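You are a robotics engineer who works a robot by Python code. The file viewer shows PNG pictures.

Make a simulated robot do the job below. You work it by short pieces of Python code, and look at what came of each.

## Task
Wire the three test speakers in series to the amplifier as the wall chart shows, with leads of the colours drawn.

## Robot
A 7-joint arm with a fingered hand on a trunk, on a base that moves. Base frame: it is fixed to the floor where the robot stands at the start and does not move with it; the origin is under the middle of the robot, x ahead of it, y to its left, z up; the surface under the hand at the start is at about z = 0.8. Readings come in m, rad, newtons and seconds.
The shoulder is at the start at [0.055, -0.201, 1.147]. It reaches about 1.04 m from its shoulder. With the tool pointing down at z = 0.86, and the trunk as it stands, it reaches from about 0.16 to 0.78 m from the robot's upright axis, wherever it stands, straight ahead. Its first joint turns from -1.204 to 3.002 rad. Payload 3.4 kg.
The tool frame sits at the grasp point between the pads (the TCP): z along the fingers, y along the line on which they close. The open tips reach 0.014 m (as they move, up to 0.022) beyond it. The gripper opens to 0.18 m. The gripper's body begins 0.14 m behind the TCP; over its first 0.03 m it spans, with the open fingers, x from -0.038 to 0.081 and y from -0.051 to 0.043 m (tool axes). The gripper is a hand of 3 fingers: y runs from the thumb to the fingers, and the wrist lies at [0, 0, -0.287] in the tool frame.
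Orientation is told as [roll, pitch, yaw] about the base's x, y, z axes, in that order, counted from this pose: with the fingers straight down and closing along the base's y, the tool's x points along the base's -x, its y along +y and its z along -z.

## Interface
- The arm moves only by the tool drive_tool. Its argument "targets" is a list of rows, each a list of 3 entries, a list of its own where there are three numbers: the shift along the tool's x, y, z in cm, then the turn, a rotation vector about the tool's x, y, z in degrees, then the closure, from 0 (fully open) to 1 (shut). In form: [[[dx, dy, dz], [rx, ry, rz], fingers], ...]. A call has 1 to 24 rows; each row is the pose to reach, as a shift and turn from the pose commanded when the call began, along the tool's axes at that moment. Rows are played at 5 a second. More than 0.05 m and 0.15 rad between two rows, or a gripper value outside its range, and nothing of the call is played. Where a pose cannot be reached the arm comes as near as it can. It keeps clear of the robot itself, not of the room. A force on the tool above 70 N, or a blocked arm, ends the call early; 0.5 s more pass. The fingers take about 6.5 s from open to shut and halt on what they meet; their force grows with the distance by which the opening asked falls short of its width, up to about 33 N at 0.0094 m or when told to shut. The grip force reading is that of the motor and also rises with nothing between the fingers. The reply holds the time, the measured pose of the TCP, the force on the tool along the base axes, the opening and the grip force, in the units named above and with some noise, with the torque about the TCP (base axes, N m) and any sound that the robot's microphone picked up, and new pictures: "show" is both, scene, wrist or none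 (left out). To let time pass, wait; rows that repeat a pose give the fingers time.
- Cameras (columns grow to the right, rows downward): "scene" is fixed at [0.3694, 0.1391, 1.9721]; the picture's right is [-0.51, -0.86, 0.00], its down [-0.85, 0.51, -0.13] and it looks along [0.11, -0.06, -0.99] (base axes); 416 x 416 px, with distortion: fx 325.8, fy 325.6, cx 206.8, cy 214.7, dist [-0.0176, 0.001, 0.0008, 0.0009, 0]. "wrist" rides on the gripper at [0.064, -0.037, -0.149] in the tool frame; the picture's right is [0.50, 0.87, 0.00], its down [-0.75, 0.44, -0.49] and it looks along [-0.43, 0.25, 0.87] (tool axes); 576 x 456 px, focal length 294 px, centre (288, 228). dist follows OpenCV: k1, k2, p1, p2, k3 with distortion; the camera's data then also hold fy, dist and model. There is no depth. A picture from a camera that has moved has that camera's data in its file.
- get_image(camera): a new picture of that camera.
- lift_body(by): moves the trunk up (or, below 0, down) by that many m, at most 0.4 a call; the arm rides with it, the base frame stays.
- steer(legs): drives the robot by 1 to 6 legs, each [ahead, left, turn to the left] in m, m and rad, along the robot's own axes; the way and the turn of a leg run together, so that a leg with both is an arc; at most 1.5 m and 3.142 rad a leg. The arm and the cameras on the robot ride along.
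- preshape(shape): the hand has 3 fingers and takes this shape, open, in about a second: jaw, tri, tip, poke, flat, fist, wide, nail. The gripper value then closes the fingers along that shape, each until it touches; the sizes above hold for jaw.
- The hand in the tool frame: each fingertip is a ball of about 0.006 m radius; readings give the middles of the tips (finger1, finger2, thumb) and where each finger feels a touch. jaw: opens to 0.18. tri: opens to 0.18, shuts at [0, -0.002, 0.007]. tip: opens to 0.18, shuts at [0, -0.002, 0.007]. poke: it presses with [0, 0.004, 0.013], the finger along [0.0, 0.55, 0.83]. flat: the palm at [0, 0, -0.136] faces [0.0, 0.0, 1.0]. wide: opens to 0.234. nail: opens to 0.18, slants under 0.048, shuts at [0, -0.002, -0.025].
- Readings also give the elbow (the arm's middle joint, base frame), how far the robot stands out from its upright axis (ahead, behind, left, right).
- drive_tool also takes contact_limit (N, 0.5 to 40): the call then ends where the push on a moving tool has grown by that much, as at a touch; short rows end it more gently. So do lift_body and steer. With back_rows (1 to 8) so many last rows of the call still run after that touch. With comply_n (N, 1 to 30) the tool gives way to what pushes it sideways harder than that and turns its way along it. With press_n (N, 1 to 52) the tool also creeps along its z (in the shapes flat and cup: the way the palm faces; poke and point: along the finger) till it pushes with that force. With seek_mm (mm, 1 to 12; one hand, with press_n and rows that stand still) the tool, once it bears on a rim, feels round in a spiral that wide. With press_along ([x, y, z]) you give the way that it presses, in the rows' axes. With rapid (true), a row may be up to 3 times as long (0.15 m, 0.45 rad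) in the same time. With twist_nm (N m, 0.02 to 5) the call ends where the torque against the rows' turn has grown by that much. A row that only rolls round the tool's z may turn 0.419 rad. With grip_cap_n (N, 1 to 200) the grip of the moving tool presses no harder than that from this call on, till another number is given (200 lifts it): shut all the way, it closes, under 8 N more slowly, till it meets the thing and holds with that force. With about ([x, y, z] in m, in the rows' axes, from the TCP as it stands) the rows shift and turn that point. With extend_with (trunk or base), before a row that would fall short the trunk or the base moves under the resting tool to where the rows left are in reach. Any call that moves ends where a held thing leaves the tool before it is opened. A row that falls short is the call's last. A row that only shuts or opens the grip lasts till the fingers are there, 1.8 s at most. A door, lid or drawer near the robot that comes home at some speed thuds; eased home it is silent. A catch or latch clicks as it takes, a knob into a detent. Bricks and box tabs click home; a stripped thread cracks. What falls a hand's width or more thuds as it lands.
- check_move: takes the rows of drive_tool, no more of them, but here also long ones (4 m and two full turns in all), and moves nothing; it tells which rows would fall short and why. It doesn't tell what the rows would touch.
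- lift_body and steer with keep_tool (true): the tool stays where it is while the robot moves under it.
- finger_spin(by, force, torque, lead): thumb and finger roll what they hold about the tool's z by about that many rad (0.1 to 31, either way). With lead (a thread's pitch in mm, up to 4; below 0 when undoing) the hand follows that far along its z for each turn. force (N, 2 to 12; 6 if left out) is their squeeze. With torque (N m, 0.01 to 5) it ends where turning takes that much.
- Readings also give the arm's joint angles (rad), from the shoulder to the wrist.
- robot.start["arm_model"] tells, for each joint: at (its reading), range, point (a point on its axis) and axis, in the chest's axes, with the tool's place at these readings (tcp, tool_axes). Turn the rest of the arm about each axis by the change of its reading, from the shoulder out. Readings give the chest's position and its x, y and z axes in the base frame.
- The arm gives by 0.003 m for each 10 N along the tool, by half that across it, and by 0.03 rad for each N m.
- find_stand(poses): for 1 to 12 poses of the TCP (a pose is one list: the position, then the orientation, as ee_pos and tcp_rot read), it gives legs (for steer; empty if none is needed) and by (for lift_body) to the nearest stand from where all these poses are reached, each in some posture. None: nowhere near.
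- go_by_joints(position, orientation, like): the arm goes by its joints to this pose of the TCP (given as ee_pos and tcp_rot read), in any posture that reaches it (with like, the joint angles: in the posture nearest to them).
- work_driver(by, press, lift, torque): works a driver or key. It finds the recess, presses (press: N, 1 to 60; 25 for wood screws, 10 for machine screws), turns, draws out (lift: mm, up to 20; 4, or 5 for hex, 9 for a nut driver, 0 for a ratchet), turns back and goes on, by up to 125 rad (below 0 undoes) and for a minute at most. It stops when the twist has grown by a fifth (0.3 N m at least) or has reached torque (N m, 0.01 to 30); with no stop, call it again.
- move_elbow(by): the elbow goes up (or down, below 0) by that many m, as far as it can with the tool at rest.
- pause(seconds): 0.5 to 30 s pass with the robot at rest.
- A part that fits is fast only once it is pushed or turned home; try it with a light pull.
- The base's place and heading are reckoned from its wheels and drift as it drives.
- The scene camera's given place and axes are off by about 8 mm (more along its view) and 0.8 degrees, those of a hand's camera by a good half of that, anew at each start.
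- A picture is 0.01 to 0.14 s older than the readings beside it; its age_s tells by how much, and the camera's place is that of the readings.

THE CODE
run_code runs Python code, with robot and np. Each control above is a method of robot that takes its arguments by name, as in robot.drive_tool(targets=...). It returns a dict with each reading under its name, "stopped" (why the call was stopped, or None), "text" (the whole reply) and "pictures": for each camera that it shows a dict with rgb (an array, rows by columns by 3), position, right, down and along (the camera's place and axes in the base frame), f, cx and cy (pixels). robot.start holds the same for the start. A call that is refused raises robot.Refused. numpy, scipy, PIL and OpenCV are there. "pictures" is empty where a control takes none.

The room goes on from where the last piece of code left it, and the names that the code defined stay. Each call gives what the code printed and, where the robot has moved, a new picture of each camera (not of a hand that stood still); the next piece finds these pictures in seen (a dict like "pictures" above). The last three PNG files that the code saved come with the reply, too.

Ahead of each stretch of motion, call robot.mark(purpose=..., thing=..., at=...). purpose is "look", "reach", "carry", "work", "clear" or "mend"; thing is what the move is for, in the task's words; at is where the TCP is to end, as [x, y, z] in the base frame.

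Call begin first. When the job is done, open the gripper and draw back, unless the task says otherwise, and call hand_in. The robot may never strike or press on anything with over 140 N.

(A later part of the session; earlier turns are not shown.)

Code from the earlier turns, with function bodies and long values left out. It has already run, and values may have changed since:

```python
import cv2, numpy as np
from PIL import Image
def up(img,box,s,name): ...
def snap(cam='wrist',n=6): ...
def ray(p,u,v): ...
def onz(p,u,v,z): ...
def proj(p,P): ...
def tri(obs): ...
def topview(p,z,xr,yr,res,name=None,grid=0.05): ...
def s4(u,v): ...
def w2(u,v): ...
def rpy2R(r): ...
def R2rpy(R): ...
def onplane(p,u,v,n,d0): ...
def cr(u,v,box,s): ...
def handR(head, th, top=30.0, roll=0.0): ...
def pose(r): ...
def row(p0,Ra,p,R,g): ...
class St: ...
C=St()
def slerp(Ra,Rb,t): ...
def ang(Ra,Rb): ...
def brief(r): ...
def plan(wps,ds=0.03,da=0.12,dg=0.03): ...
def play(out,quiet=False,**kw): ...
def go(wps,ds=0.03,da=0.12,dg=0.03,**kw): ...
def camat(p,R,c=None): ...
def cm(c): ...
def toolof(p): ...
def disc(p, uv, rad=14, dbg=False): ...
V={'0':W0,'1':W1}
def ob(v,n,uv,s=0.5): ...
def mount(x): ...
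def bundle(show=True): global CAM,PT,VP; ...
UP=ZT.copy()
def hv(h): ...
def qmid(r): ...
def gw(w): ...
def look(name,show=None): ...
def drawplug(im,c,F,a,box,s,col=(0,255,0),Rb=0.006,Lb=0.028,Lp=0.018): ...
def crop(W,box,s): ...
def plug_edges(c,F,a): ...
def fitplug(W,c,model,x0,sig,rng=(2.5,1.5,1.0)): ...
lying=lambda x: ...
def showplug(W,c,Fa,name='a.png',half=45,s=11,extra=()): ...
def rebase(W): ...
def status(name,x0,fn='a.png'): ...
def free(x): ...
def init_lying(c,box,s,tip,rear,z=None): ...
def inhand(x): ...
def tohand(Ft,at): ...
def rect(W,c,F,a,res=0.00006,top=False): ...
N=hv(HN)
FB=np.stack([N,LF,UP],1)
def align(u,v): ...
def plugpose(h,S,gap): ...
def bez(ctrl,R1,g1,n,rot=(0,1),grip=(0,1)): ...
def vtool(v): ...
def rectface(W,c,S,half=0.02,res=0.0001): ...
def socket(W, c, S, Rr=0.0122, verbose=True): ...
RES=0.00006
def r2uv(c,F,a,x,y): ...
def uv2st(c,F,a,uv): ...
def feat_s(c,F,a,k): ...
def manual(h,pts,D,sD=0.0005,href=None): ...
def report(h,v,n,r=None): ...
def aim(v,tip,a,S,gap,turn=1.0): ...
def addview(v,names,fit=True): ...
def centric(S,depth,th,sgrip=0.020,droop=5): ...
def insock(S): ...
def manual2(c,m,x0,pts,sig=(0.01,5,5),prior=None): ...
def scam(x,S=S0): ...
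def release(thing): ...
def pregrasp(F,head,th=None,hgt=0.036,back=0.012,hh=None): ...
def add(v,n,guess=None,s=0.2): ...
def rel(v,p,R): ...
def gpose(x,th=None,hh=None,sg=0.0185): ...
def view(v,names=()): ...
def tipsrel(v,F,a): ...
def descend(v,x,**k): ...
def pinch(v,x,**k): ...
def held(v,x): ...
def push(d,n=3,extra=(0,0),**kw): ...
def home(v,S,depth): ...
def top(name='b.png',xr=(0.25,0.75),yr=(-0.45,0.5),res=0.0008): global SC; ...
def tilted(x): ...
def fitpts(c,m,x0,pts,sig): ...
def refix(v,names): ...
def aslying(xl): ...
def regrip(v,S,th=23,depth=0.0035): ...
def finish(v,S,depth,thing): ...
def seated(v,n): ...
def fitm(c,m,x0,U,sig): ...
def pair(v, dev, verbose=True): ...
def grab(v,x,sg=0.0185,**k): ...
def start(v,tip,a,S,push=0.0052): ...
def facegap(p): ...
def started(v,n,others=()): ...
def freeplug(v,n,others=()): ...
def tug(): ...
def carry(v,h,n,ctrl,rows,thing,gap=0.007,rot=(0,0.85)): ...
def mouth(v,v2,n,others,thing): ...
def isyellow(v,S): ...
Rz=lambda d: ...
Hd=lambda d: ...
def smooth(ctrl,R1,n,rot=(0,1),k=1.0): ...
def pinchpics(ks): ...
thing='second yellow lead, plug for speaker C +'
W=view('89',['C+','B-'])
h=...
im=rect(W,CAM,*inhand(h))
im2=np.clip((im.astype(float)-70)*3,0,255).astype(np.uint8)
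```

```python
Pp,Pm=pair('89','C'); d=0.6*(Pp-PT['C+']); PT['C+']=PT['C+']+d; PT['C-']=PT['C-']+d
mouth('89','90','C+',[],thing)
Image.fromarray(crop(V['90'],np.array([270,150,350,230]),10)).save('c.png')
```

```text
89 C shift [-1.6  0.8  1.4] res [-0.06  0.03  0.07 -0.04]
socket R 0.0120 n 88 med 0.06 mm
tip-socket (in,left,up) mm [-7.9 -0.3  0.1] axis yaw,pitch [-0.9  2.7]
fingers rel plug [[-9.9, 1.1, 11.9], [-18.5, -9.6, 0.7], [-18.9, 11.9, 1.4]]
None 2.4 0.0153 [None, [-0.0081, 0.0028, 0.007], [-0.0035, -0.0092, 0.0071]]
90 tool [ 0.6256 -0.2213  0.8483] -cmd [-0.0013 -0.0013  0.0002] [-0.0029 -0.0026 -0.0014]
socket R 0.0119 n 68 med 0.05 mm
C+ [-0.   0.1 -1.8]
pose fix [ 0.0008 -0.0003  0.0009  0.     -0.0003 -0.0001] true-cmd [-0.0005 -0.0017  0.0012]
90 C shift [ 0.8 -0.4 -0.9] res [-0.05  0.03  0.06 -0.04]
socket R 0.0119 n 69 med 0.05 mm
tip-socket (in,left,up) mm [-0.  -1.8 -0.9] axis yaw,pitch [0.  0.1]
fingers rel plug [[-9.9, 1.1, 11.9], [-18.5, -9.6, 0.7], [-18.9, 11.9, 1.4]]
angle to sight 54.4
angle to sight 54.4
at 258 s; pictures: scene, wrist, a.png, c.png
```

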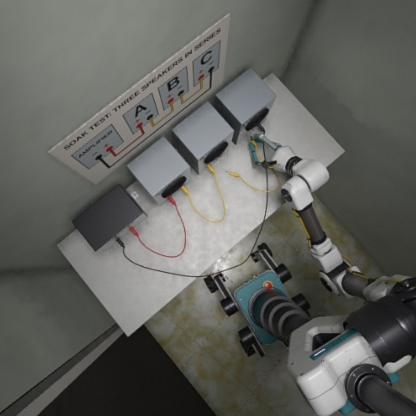

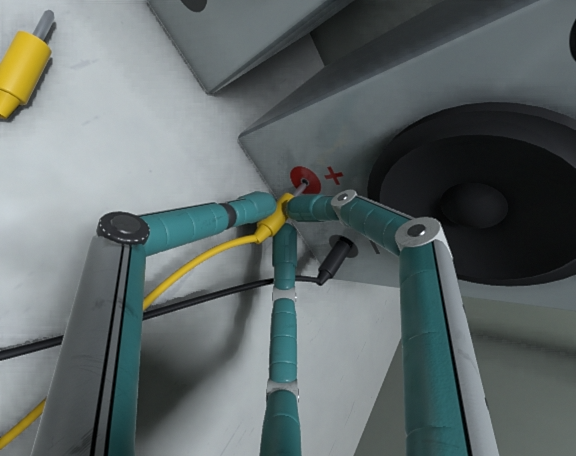

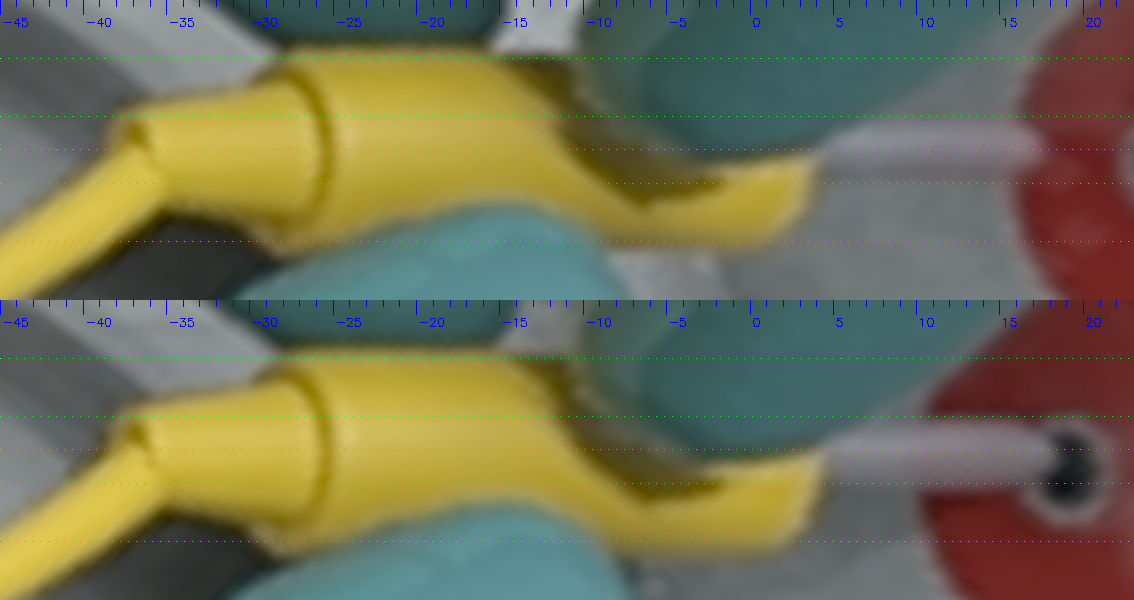

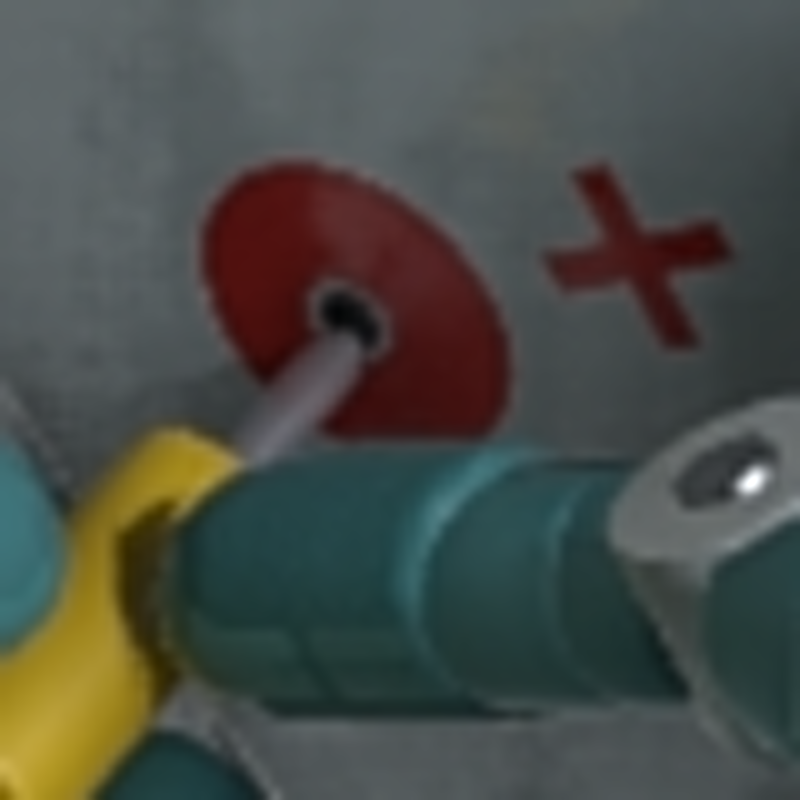

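```python
PT['C+'],PT['C-']=pair('90','C')
h=manual(h,[('crease',329,150),('e',400,47),('e',470,47),('e',700,251),('c',900,151),('c',1000,150),('tip',1055,149),('front',826,152)],0.1785)
tip,a,S=report(h,'90','C+')
r=start('90',tip,a,S,0.0068)
S=started('91','C+',[])
pair('91','C')
Image.fromarray(crop(V['91'],np.array([260,150,340,230]),10)).save('c.png')
```

```text
90 C shift [ 0.8 -0.4 -0.9] res [-0.05  0.03  0.06 -0.04]
h [ 0.0048  0.0001  0.0213 39.2304 -1.276 ] res [-0.8  0.1  0.2  0.5  0.2 -0.3 -0.7  1.4 -0.3  0.1 -0.1]
socket R 0.0119 n 69 med 0.05 mm
tip-socket (in,left,up) mm [-0.7 -1.1  0.3] axis yaw,pitch [0.6 0.6]
fingers rel plug [[-9.8, 1.2, 11.7], [-18.6, -9.5, 0.7], [-18.8, 12.0, 1.2]]
corr [-0.   1.1 -0.3]
None force [-2.022   0.0413  0.3   ] grip 3.4 0.0151 None [0.0848, -0.2086, 0.8759]
91 tool [ 0.632  -0.2182  0.8478] -cmd [-0.0022 -0.0006 -0.0001] [-0.0035 -0.0018 -0.0013]
socket R 0.0120 n 56 med 0.06 mm
C+ [ 0.   0.6 -2.2]
pose fix [ 0.001  -0.0009  0.0012 -0.     -0.0003 -0.0002] true-cmd [-0.0012 -0.0015  0.0012]
socket R 0.0120 n 57 med 0.08 mm
tip-socket (in,left,up) mm [6.  0.4 0.1] axis yaw,pitch [0.6 0.5]
fingers rel plug [[-9.8, 1.2, 11.7], [-18.6, -9.5, 0.7], [-18.8, 12.0, 1.2]]
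angle to sight 55.0
angle to sight 54.9
expect crease at 331
91 C shift [-0.3  0.2  0.2] res [-0.05  0.03  0.06 -0.03]
at 259 s; pictures: scene, wrist, a.png, c.png
```

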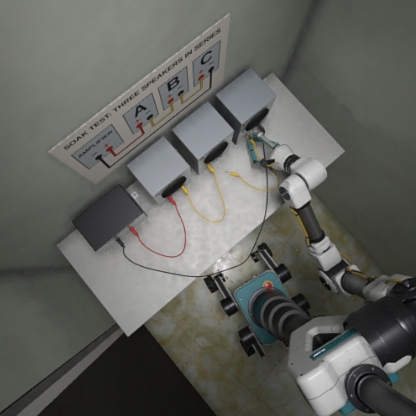

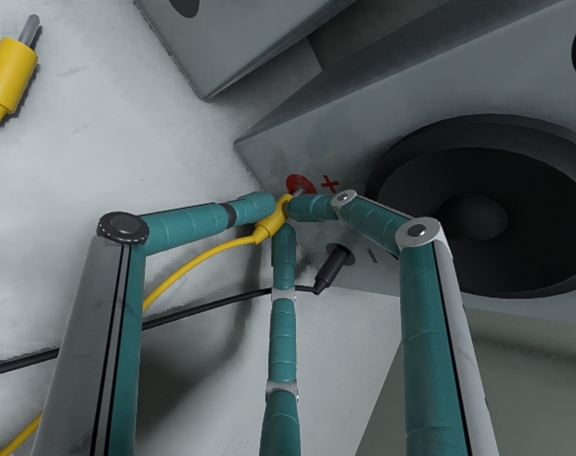

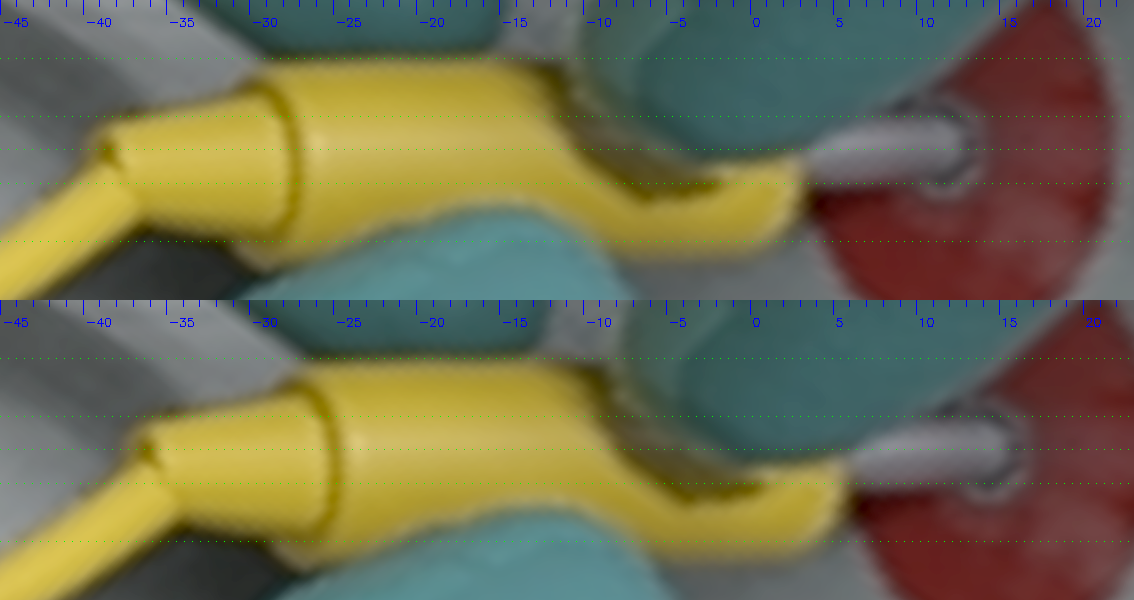

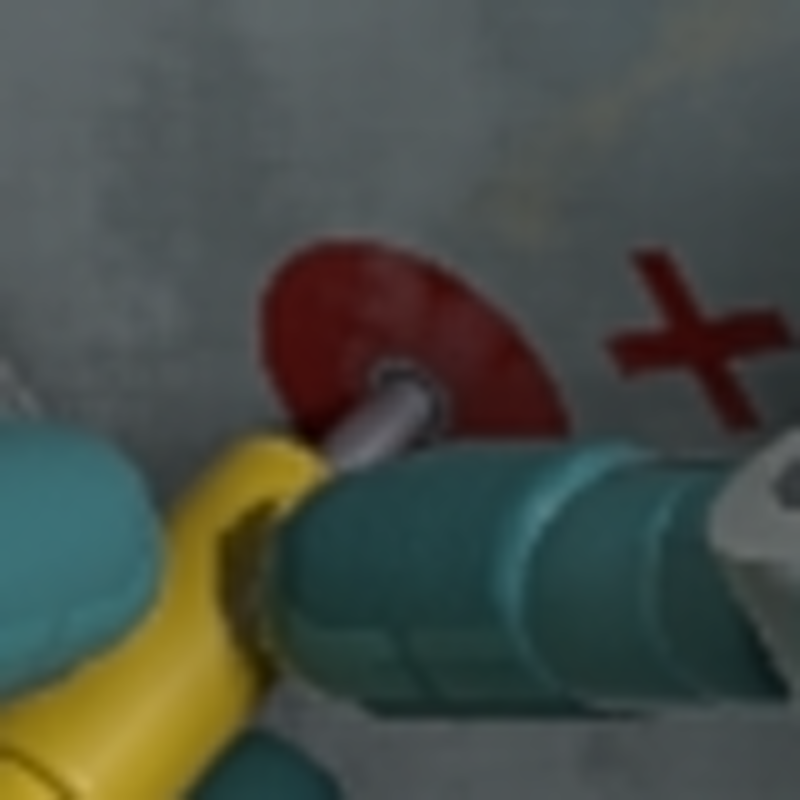

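```python
ims=[]
for k,v in V.items():
    q=v['r']
    nm={69.5:'A+',98.9:'M-',134.2:'C-',162.9:'A-',182.5:'B+'}.get(q['clock']) or ('C+' if k=='91' else None)
    if nm and k in VP:
        uv,S_=socket(v,VP[k],PT[nm],Rr=0.012,verbose=False)
        print(k,nm,(np.array(q['contact_force'])@FB).round(1),round((feat_s(VP[k],*insock(S_)([0.0035,0,0]),'crease')+.045)/RES))
        if nm in('A+','A-','B+','C+'): ims.append(rect(v,VP[k],*insock(S_)([0.0035,0,0])))
Image.fromarray(np.vstack(ims)).save('a.png')
```

```text
26 A+ [-3.8 -0.1  1.2] 328
angle to sight 56.6
35 M- [-3.4 -0.4  0.2] 316
49 C- [-1.3  0.1 -0.3] 345
57 A- [-3.6  0.8  0.5] 319
angle to sight 61.7
64 B+ [-2.9 -0.3 -0.1] 336
angle to sight 52.6
91 C+ [-2.   0.   0.3] 331
angle to sight 54.9
at 259 s; pictures: a.png
```

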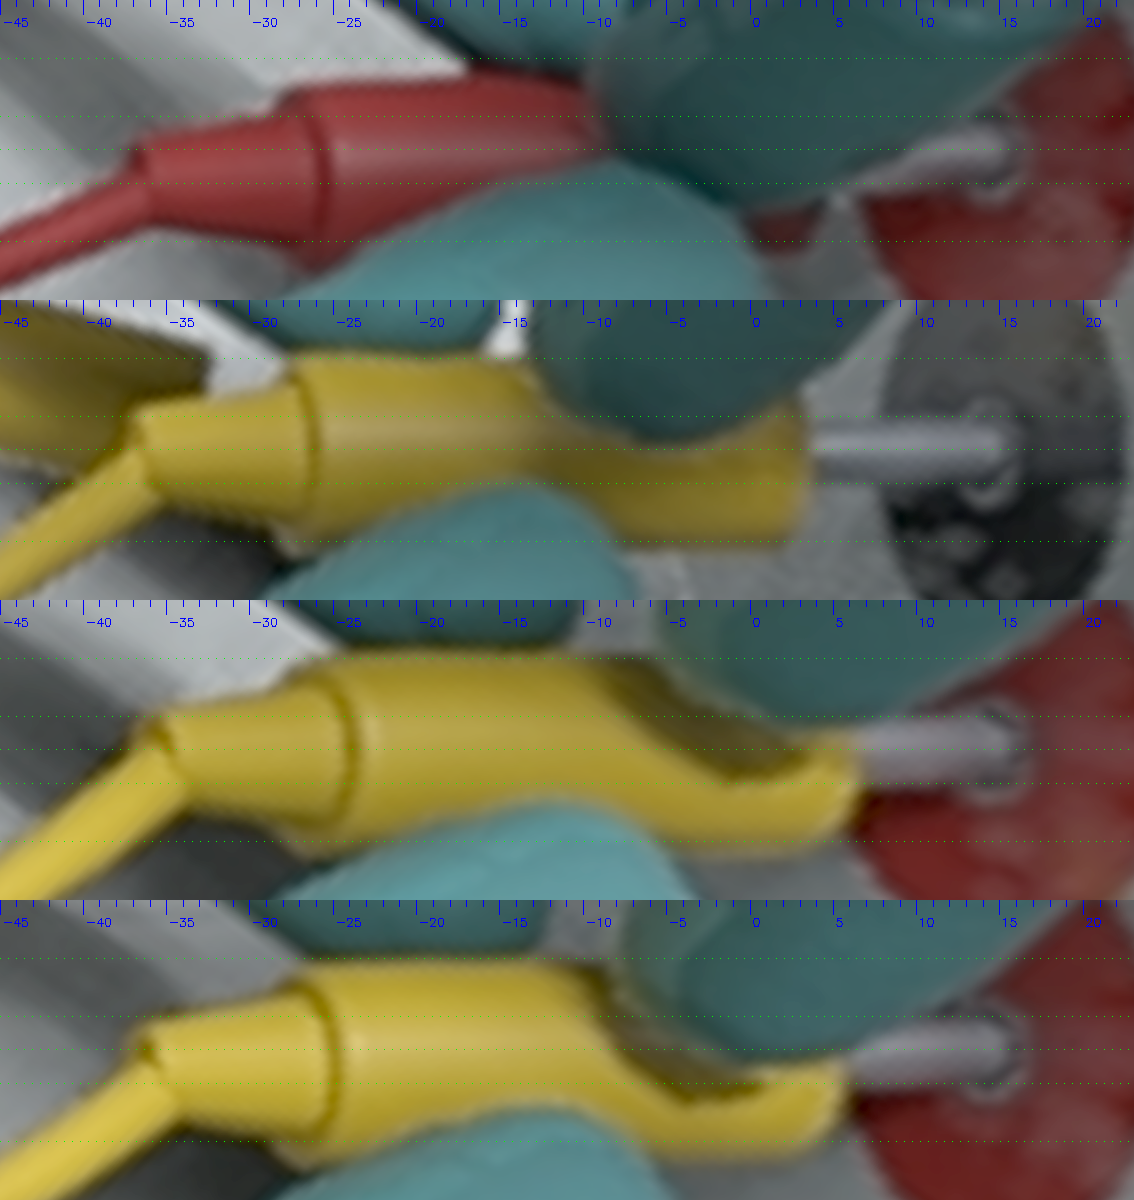

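```python
r=regrip('91',S,23,0.0039)
S=freeplug('92','C+',[])
print(isyellow('92',S)); pair('92','C')
```

```text
None [0.0148, -0.2025, 0.8726] [-0.091, 0.01, -0.021, 2.049, 0.192, -0.775, 0.855] None
92 tool [ 0.6251 -0.2188  0.8405] -cmd [-0.0013  0.0007  0.0006] [-0.004   0.002  -0.0041]
socket R 0.0120 n 56 med 0.06 mm
C+ [-0.   0.9 -1.6]
pose fix [ 0.0006 -0.0009  0.0013  0.     -0.0003 -0.0002] true-cmd [-0.0007 -0.0002  0.0019]
socket R 0.0120 n 56 med 0.07 mm
tips rel plug [[-9.5, 1.7, 17.2], [-21.4, -14.0, -7.0], [-22.0, 16.9, -7.7]]
expect crease at 364 front 858
angle to sight 41.5
True
92 C shift [-0.6  0.2  0.3] res [-0.02  0.01  0.03 -0.02]
at 262 s; pictures: scene, wrist, a.png
```

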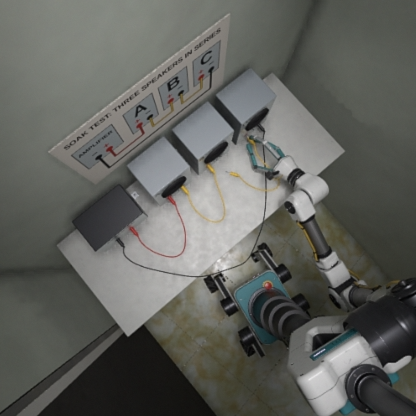

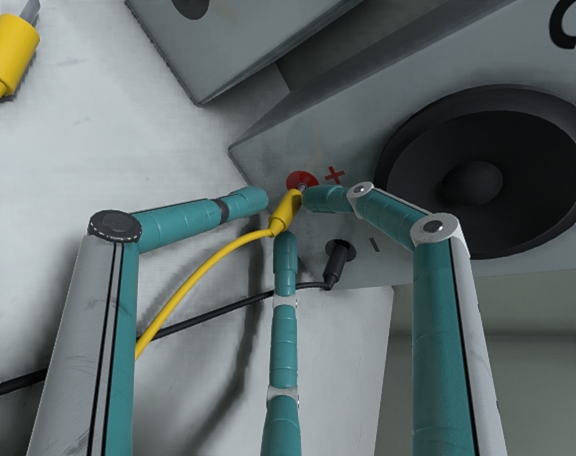

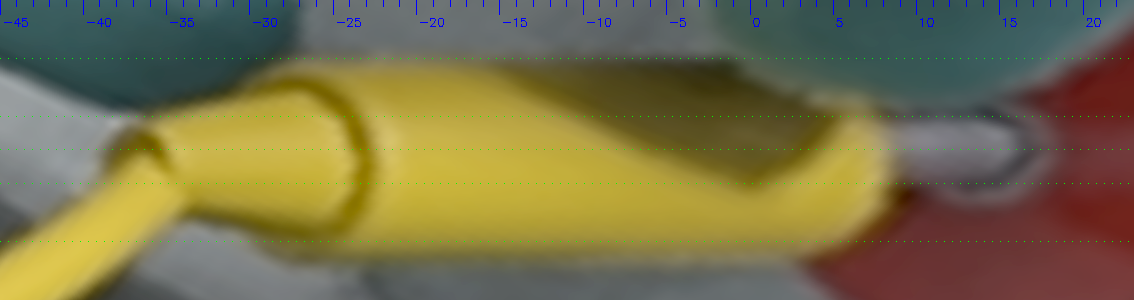

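```python
ok=finish('92',S,0.0045,thing); print(ok)
W=seated('93','C+')
```

```text
grip centre [-32.3   1.2  -0.5]
force [0.0561 0.4469 1.01  ] grip 10.5 [[0.009, 0.0044, 0.0052], [-0.0078, 0.007, 0.005], [0.0004, -0.0115, 0.005]] [[0.0053, 0.0035, 0.0084], [-0.0061, 0.0027, 0.0052], [0.0, -0.0077, 0.0054]]
None force [-11.4867   2.7751   1.99  ] grip 13.7 0.0177 heard snap elbow [0.0301, -0.2028, 0.8768]
pull [2.7008 0.7253 0.42  ] None
{'stopped': None, 'clock': 268.2, 'ee_pos': [0.6184, -0.2219, 0.8762], 'tcp_rot': [0.86, 0.921, -2.004], 'contact_force': [0.4, -0.6, 0.0], 'torque': [-0.01, 0.01, -0.04], 'gripper_width': 0.0342, 'gripper_force': 0.1, 'fingertips': [[0.021, 0.0124, 0.0072], [-0.0207, 0.0117, 0.0083], [-0.0008, -0.0238, 0.0062]], 'joint angles': [-0.086, 0.017, -0.019, 2.143, 0.182, -0.874, 0.883], 'elbow': [0.0175, -0.206, 0.8728], "joints allow a turn about the tool's z of": [0.524, -6.283]}
  err [0.0013 0.0004 0.0005] 0.0058
True
93 tool [ 0.6164 -0.2234  0.8767] -cmd [-0.0007 -0.0011  0.001 ] [-0.0041  0.0036 -0.0049]
socket R 0.0121 n 64 med 0.06 mm
C+ [-0.  -0.7 -1.3]
pose fix [ 0.0006  0.0005  0.0007  0.0001 -0.0003  0.0001] true-cmd [-0.0001 -0.0006  0.0017]
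angle to sight 41.9
at 268 s; pictures: scene, wrist, a.png, b.png
```

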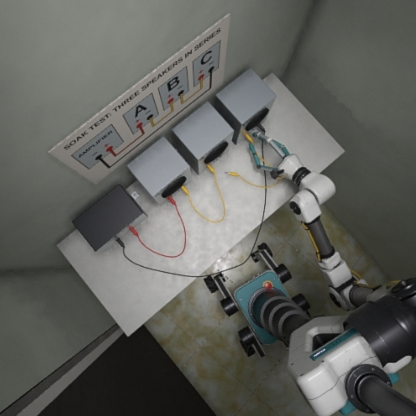

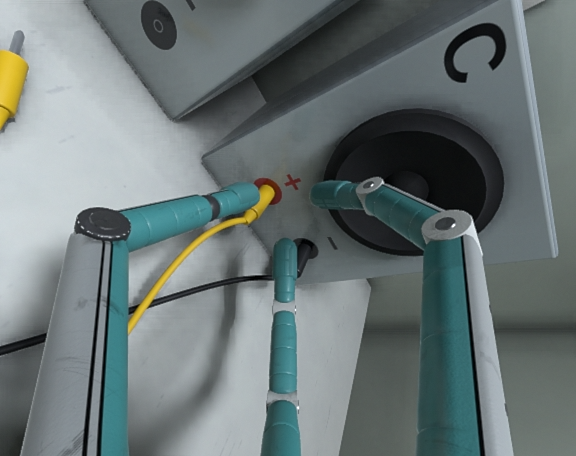

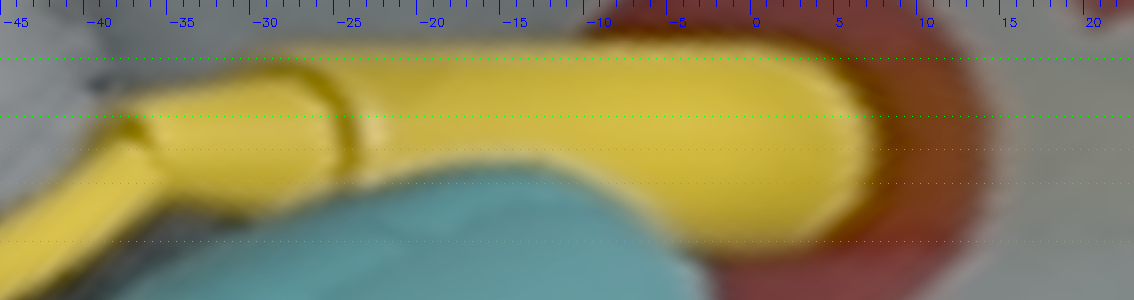

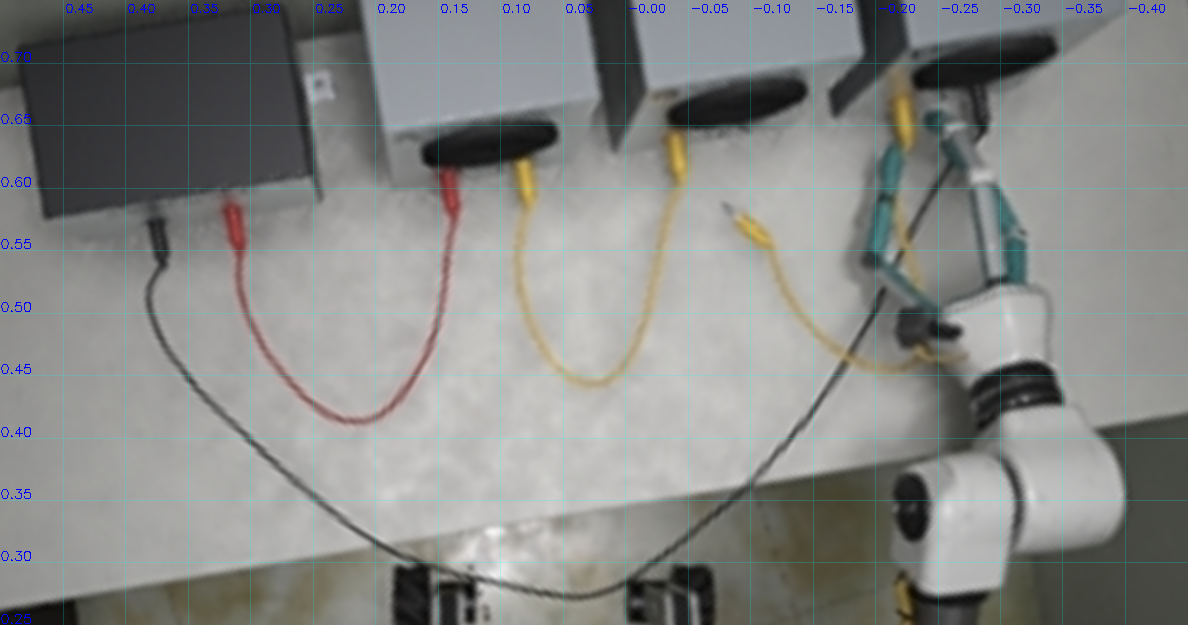

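```python
c=VP['93']
print('crease expected',round((feat_s(c,*insock(PT['C+'])([0.018,0,0]),'crease')+.045)/RES))
xl0=init_lying(c,np.array([0,0,576,456]),1,(19,32),(-1,105)); print(xl0)
xl=fitplug(W,c,lying,xl0,np.array([.003,.003,3]))
Image.fromarray(np.vstack([rect(W,c,*lying(xl0)),rect(W,c,*lying(xl))])).save('a.png')
```

```text
crease expected 365
[np.float64(0.5779444526456434), np.float64(-0.092770992644651), np.float64(48.42591895237729)]
plugfit [ 0.5768 -0.0942 47.8858] sd [0.0001 0.0001 0.1193] n [12, 12, 7, 2] res [-0.06, 0.28, 0.17, -0.31]
angle to sight 54.0
angle to sight 54.4
at 268 s; pictures: a.png
```

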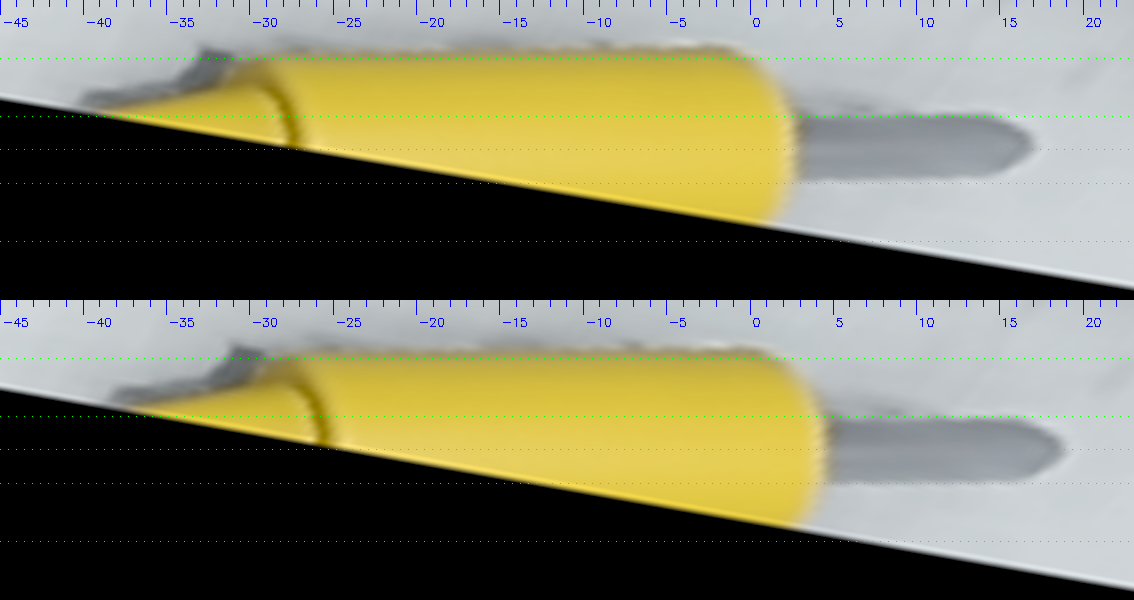

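```python
thing='second yellow lead, plug for speaker B -'
p,R=rel('93',*gpose(xl)); ph=p+UP*0.016
out=bez([[0.59,-0.205,0.885],ph+np.array([-0.008,-0.01,0.045]),ph],R,gw(0.03),12,rot=(0.05,0.9))
t=robot.check_move(targets=[row(C.p,C.R,*o) for o in out]+[row(C.p,C.R,p,R,1)])['text']; assert t.startswith('every'),t
robot.mark(purpose='reach',thing=thing,at=list(p))
r=play(out)
W=view('94',['B-','B+']); c=VP['94']; pair('94','B')
x=fitplug(W,c,lying,xl,np.array([.003,.003,3])); tipsrel('94',*lying(x))
Image.fromarray(rect(W,c,*lying(x))).save('a.png'); print(rel('94',*gpose(x))[0])
```

```text
{'stopped': None, 'clock': 271.2, 'ee_pos': [0.5617, -0.1085, 0.8295], 'tcp_rot': [0.602, 0.78, -1.527], 'contact_force': [-0.4, -0.2, 0.6], 'torque': [0.0, -0.03, -0.01], 'gripper_width': 0.0306, 'gripper_force': 0.0, 'fingertips': [[0.0187, 0.0115, 0.0067], [-0.0182, 0.0111, 0.0084], [0.0011, -0.0224, 0.0068]], 'joint angles': [0.024, 0.417, -0.208, 2.124, 0.824, -1.119, 0.62], 'elbow': [0.0592, -0.3512, 0.9027], "joints allow a turn about the tool's z of": [2.967, -6.283]}
  err [-0.0017  0.      0.0002] 0.0024
94 tool [ 0.5619 -0.1084  0.8293] -cmd [-0.0015  0.0002 -0.    ] [-0.0002  0.0014  0.0014]
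socket R 0.0120 n 47 med 0.05 mm
B- [ 0.  -0.2 -0.5]
socket R 0.0120 n 81 med 0.07 mm
B+ [ 0.  -0.2 -0.4]
pose fix [ 0.0001  0.0002  0.0004 -0.0004 -0.0003  0.0004] true-cmd [-0.0014  0.0004  0.0004]
94 B shift [-0.  0.  0.] res [-0.06  0.    0.06 -0.  ]
plugfit [ 0.577  -0.0938 47.6208] sd [0.0001 0.0001 0.2218] n [23, 12, 9, 3] res [-0.04, 0.13, 0.08, -0.2]
tips rel plug [[-2.4, 0.9, 37.9], [-19.7, -17.3, 10.8], [-21.4, 21.4, 11.9]]
angle to sight 53.7
[ 0.5647 -0.1091  0.8146]
at 271 s; pictures: scene, wrist, a.png
```

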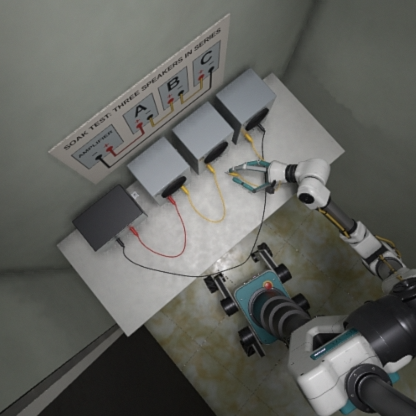

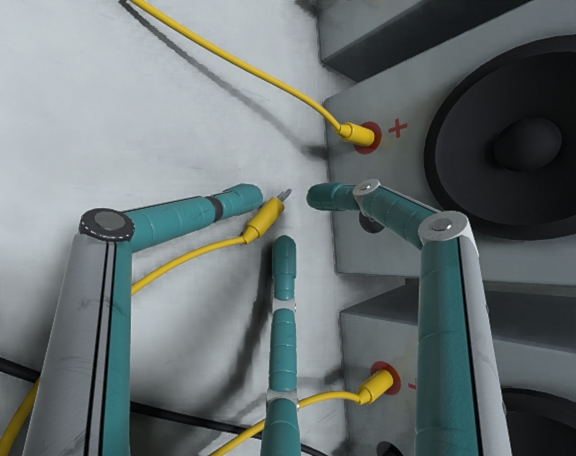

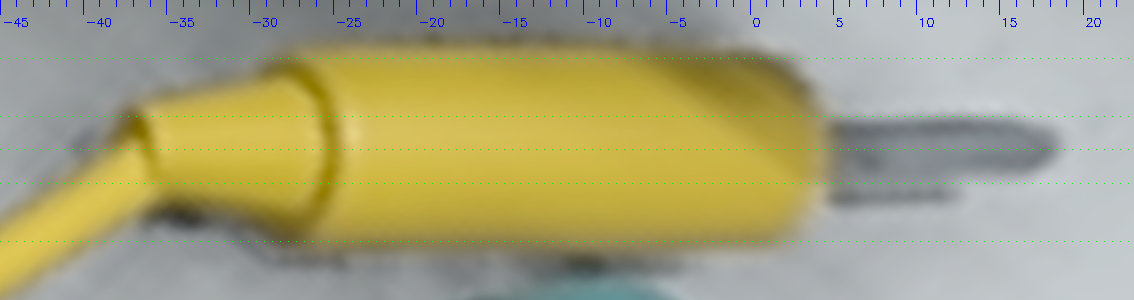

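```python
p,R=rel('94',*gpose(x)); p=p-UP*0.0022
r=go([(p+UP*0.007,R,gw(0.026),2),(p+UP*0.0025,R,gw(0.019),2),(p,R,gw(0.011),2),(None,None,None,3)],grip_cap_n=6)
W=view('95',['B+']); c=VP['95']
x2=fitplug(W,c,lying,x,np.array([.003,.003,3])); tipsrel('95',*lying(x2))
h,D=held('95',x2)
Image.fromarray(rect(W,c,*lying(x2))).save('a.png')
pinchpics(['61','84','88','95'])
```

```text
{'stopped': None, 'clock': 273.4, 'ee_pos': [0.5632, -0.1088, 0.8156], 'tcp_rot': [0.612, 0.78, -1.527], 'contact_force': [-0.7, 0.9, 2.4], 'mean force': [-0.79, 0.79, 3.11], 'torque': [0.05, 0.03, 0.0], 'gripper_width': 0.0151, 'gripper_force': 5.9, 'fingertips': [[0.0042, 0.0026, 0.0039], [-0.0073, 0.0061, 0.0063], [0.0, -0.011, 0.0059]], 'touch': [[-0.0002, -0.0001, 0.0072], [-0.007, 0.0019, 0.0065], [-0.003, -0.0102, 0.0092]], 'joint angles': [0.012, 0.407, -0.213, 2.094, 0.81, -1.082, 0.595], 'elbow': [0.0532, -0.3505, 0.9023], "joints allow a turn about the tool's z of": [2.967, -6.283]}
  err [-0.0015  0.0003  0.0032] 0.0067
95 tool [ 0.5621 -0.1088  0.8157] -cmd [-0.0027  0.0003  0.0032] [ 0.0042 -0.0047  0.0025]
socket R 0.0121 n 83 med 0.08 mm
B+ [-0.   0.4 -0.3]
pose fix [ 0.0002 -0.0003  0.0002  0.0001 -0.0001 -0.0002] true-cmd [-0.0024  0.      0.0035]
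plugfit [ 0.5774 -0.0933 41.2483] sd [0.0002 0.0001 0.3816] n [8, 6, 5, 0] res [0.01, 0.08, -0.02, None]
tips rel plug [[-15.7, -1.4, 12.0], [-17.5, -10.4, 3.9], [-21.2, 7.7, 2.4]]
h [ 0.0043  0.0005  0.0237 35.556   6.4047] D 0.1792048243568293
angle to sight 48.4
at 273 s; pictures: scene, wrist, a.png, c.png
```

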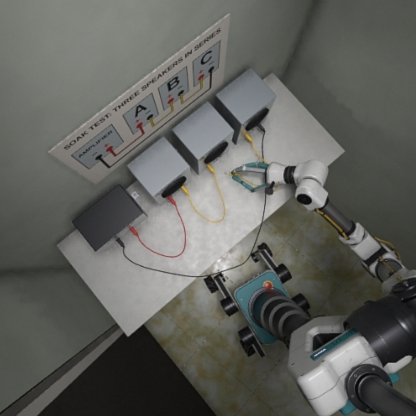

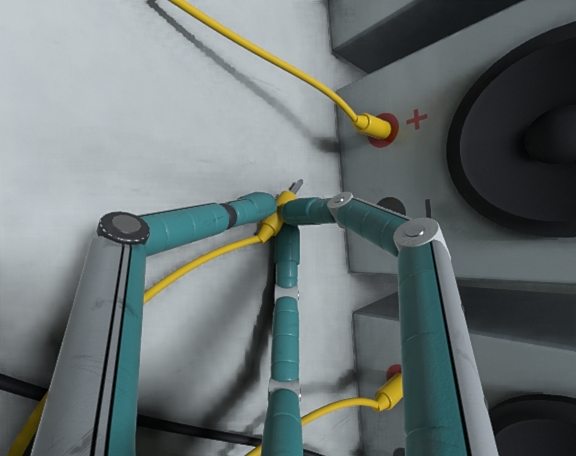

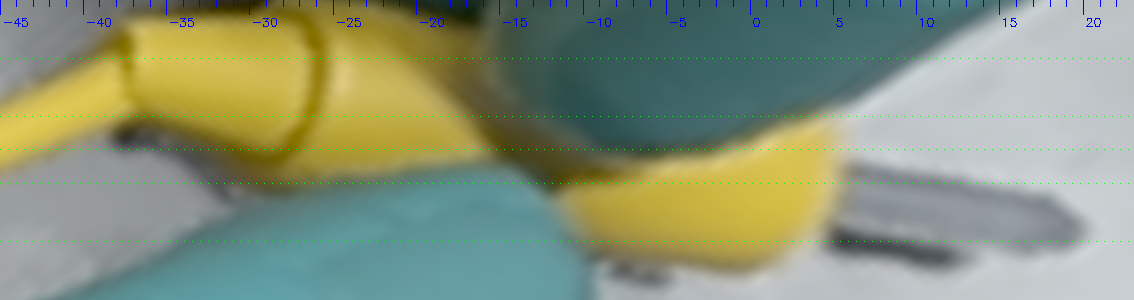

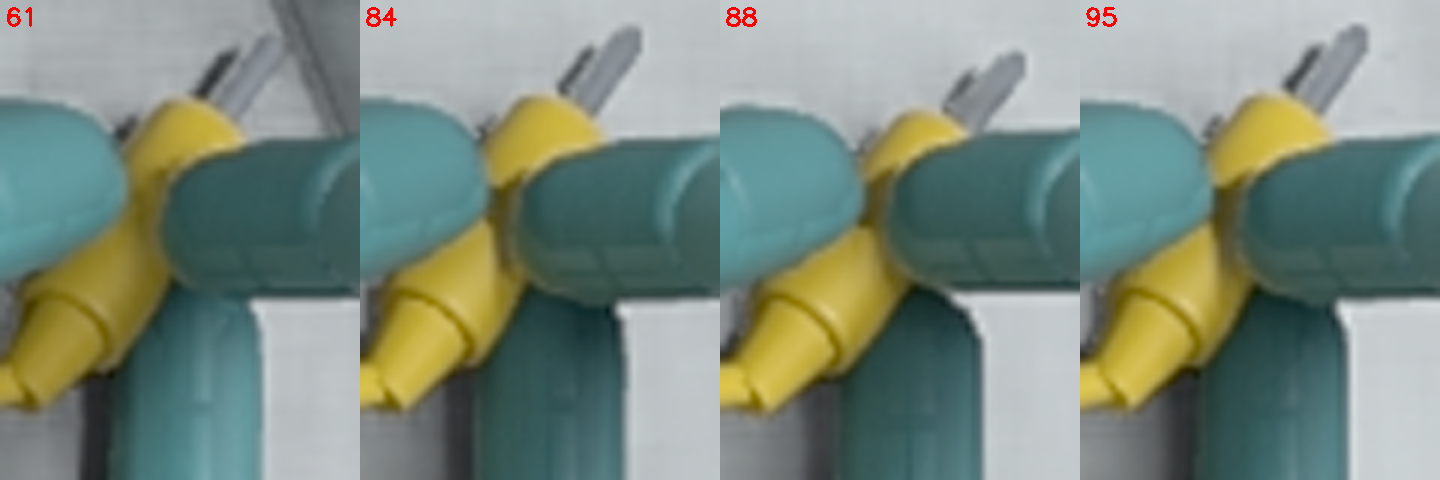

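```python
h=manual(h,[('crease',318,75),('c',128,55),('c',900,202),('c',1020,220),('tip',1088,231),('front',843,190),('e',700,266)],0.179,href=np.array([0.0035,-0.001,0.0238,35.6,-5]))
x2=fitplug(W,c,lying,[x[0],x[1],x[2]+4.5],np.array([.002,.002,2]),rng=(1.5,1.0)); tipsrel('95',*lying(x2)); h,D=held('95',x2)
p1,R1=rel('95',*plugpose(h,PT['B-'],0.007)); print(p1)
robot.mark(purpose='carry',thing=thing,at=list(p1))
ps=C.p.copy()
r=go([(ps+UP*0.004,None,None,1),(ps+UP*0.012,None,None,2)],grip_cap_n=5)
W=view('96',['B+']); c=VP['96']
pinchpics(['85','89','95','96'])
Image.fromarray(np.vstack([rect(V[u],CAM,*inhand(h)) for u in ('95','96')])).save('a.png')
```

```text
h [ 0.0049 -0.0016  0.0225 36.7255 -6.4317] res [-1.4 -0.2  0.7 -0.6 -1.1  2.4  0.1 -0.4  0.2 -0.2]
plugfit [ 0.5765 -0.0927 51.8001] sd [0.0002 0.0001 0.8096] n [3, 3, 5, 3] res [0.09, 0.01, 0.02, 0.21]
tips rel plug [[-15.5, 0.4, 12.0], [-19.0, -8.1, 3.9], [-19.3, 10.4, 2.4]]
h [ 0.0042 -0.0006  0.0235 35.5662 -4.1468] D 0.17980459334941232
[ 0.6004 -0.102   0.8462]
{'stopped': None, 'clock': 274.5, 'ee_pos': [0.5642, -0.1097, 0.8267], 'tcp_rot': [0.61, 0.776, -1.527], 'contact_force': [-0.1, 0.2, 0.4], 'torque': [0.01, -0.01, -0.03], 'gripper_width': 0.0144, 'gripper_force': 5.1, 'fingertips': [[0.0042, 0.0026, 0.0039], [-0.0081, 0.0056, 0.0055], [-0.0006, -0.0133, 0.0072]], 'touch': [None, [-0.0065, 0.0023, 0.0068], [-0.0029, -0.01, 0.0075]], 'joint angles': [0.019, 0.412, -0.211, 2.115, 0.806, -1.103, 0.618], 'elbow': [0.0577, -0.3469, 0.9042], "joints allow a turn about the tool's z of": [2.967, -6.283]}
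  err [-0.0005 -0.0006  0.0023] 0.0055
96 tool [ 0.5631 -0.1091  0.8257] -cmd [-0.0016 -0.0001  0.0012] [ 0.0003 -0.003   0.0009]
socket R 0.0121 n 83 med 0.07 mm
B+ [ 0.   0.1 -0. ]
pose fix [ 0.     -0.0001 -0.      0.      0.     -0.0001] true-cmd [-0.0015 -0.0002  0.0012]
angle to sight 53.0
angle to sight 53.0
at 275 s; pictures: scene, wrist, c.png, a.png
```

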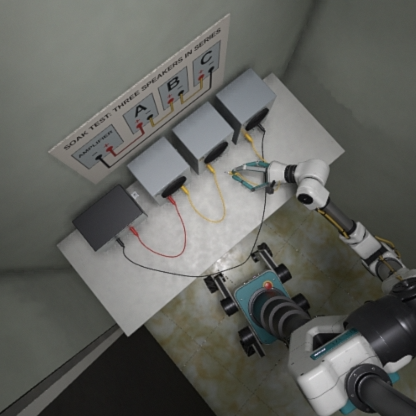

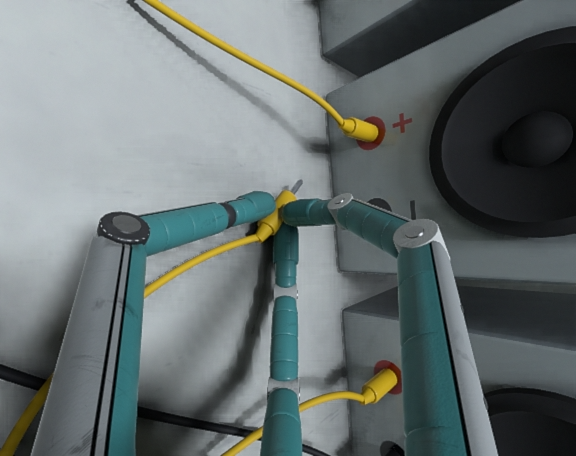

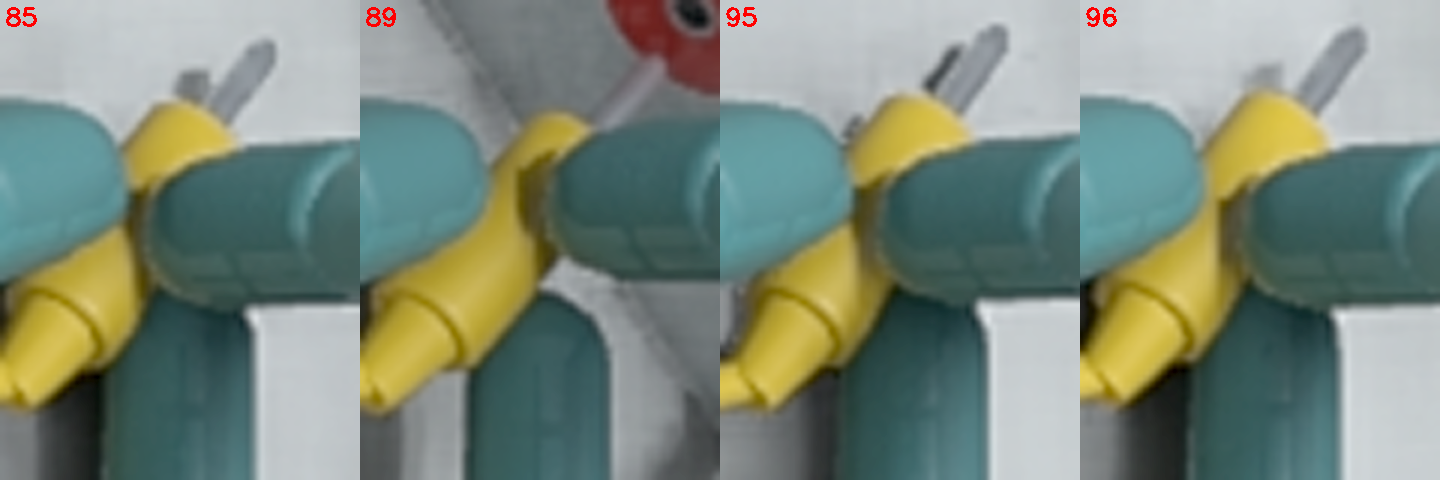

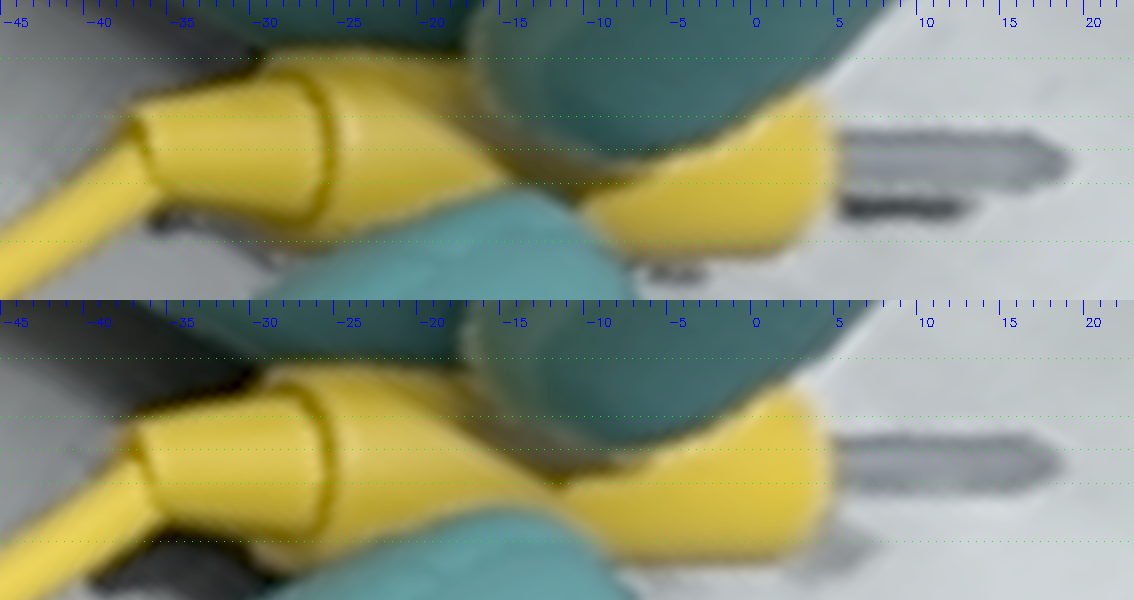

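```python
h=manual(h,[('crease',331,165),('e',380,64),('e',700,265),('c',900,164),('c',1020,164),('tip',1066,164),('front',835,165)],0.1795)
p1,R1=rel('96',*plugpose(h,PT['B-'],0.007))
out=bez([C.p+np.array([0.004,0.001,0.014]),p1-N*0.018,p1],R1,None,9,rot=(0,0.9))
t=robot.check_move(targets=[row(C.p,C.R,*o) for o in out])['text']; assert t.startswith('every'),t
r=play(out)
W=view('97',['B-','B+']); pair('97','B')
Image.fromarray(np.vstack([rect(V[u],CAM,*inhand(h)) for u in ('96','97')])).save('a.png')
report(h,'97','B-')
```

```text
h [ 0.0044 -0.0017  0.0232 36.8654 -4.8442] res [-0.9  0.   0.1 -0.  -0.  -0.7  1.5 -0.2  0.2 -0.1]
{'stopped': None, 'clock': 276.9, 'ee_pos': [0.5995, -0.1027, 0.8501], 'tcp_rot': [0.591, 0.766, -2.288], 'contact_force': [-0.4, -0.1, -0.1], 'torque': [0.0, -0.03, 0.0], 'gripper_width': 0.0147, 'gripper_force': 5.0, 'fingertips': [[0.0044, 0.0022, 0.0037], [-0.0083, 0.0043, 0.0057], [-0.0006, -0.0133, 0.0072]], 'touch': [None, [-0.0076, 0.0017, 0.007], [-0.0032, -0.0103, 0.0072]], 'joint angles': [-0.028, -0.155, -0.309, 2.065, -0.305, -1.127, 1.175], 'elbow': [0.0383, -0.1312, 0.8804], "joints allow a turn about the tool's z of": [0.0, -6.283]}
  err [-0.0005 -0.      0.0016] 0.0054
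97 tool [ 0.6003 -0.1018  0.8487] -cmd [0.0002 0.0009 0.0002] [-0.0026 -0.004   0.0017]
socket R 0.0120 n 89 med 0.08 mm
B- [-0.  -0.2 -0.5]
socket R 0.0120 n 77 med 0.07 mm
B+ [ 0.  -0.2 -0.5]
pose fix [ 0.0001  0.0001  0.0004  0.     -0.0001  0.    ] true-cmd [0.0003 0.001  0.0006]
97 B shift [ 0.1 -0.  -0.1] res [-0.01  0.    0.01 -0.01]
angle to sight 54.4
angle to sight 54.4
socket R 0.0120 n 89 med 0.07 mm
tip-socket (in,left,up) mm [-5.   0.8 -0.6] axis yaw,pitch [0.1 0.1]
fingers rel plug [[-15.3, 0.6, 12.1], [-20.4, -7.7, 3.4], [-18.9, 11.1, -0.4]]
at 277 s; pictures: scene, wrist, a.png
```

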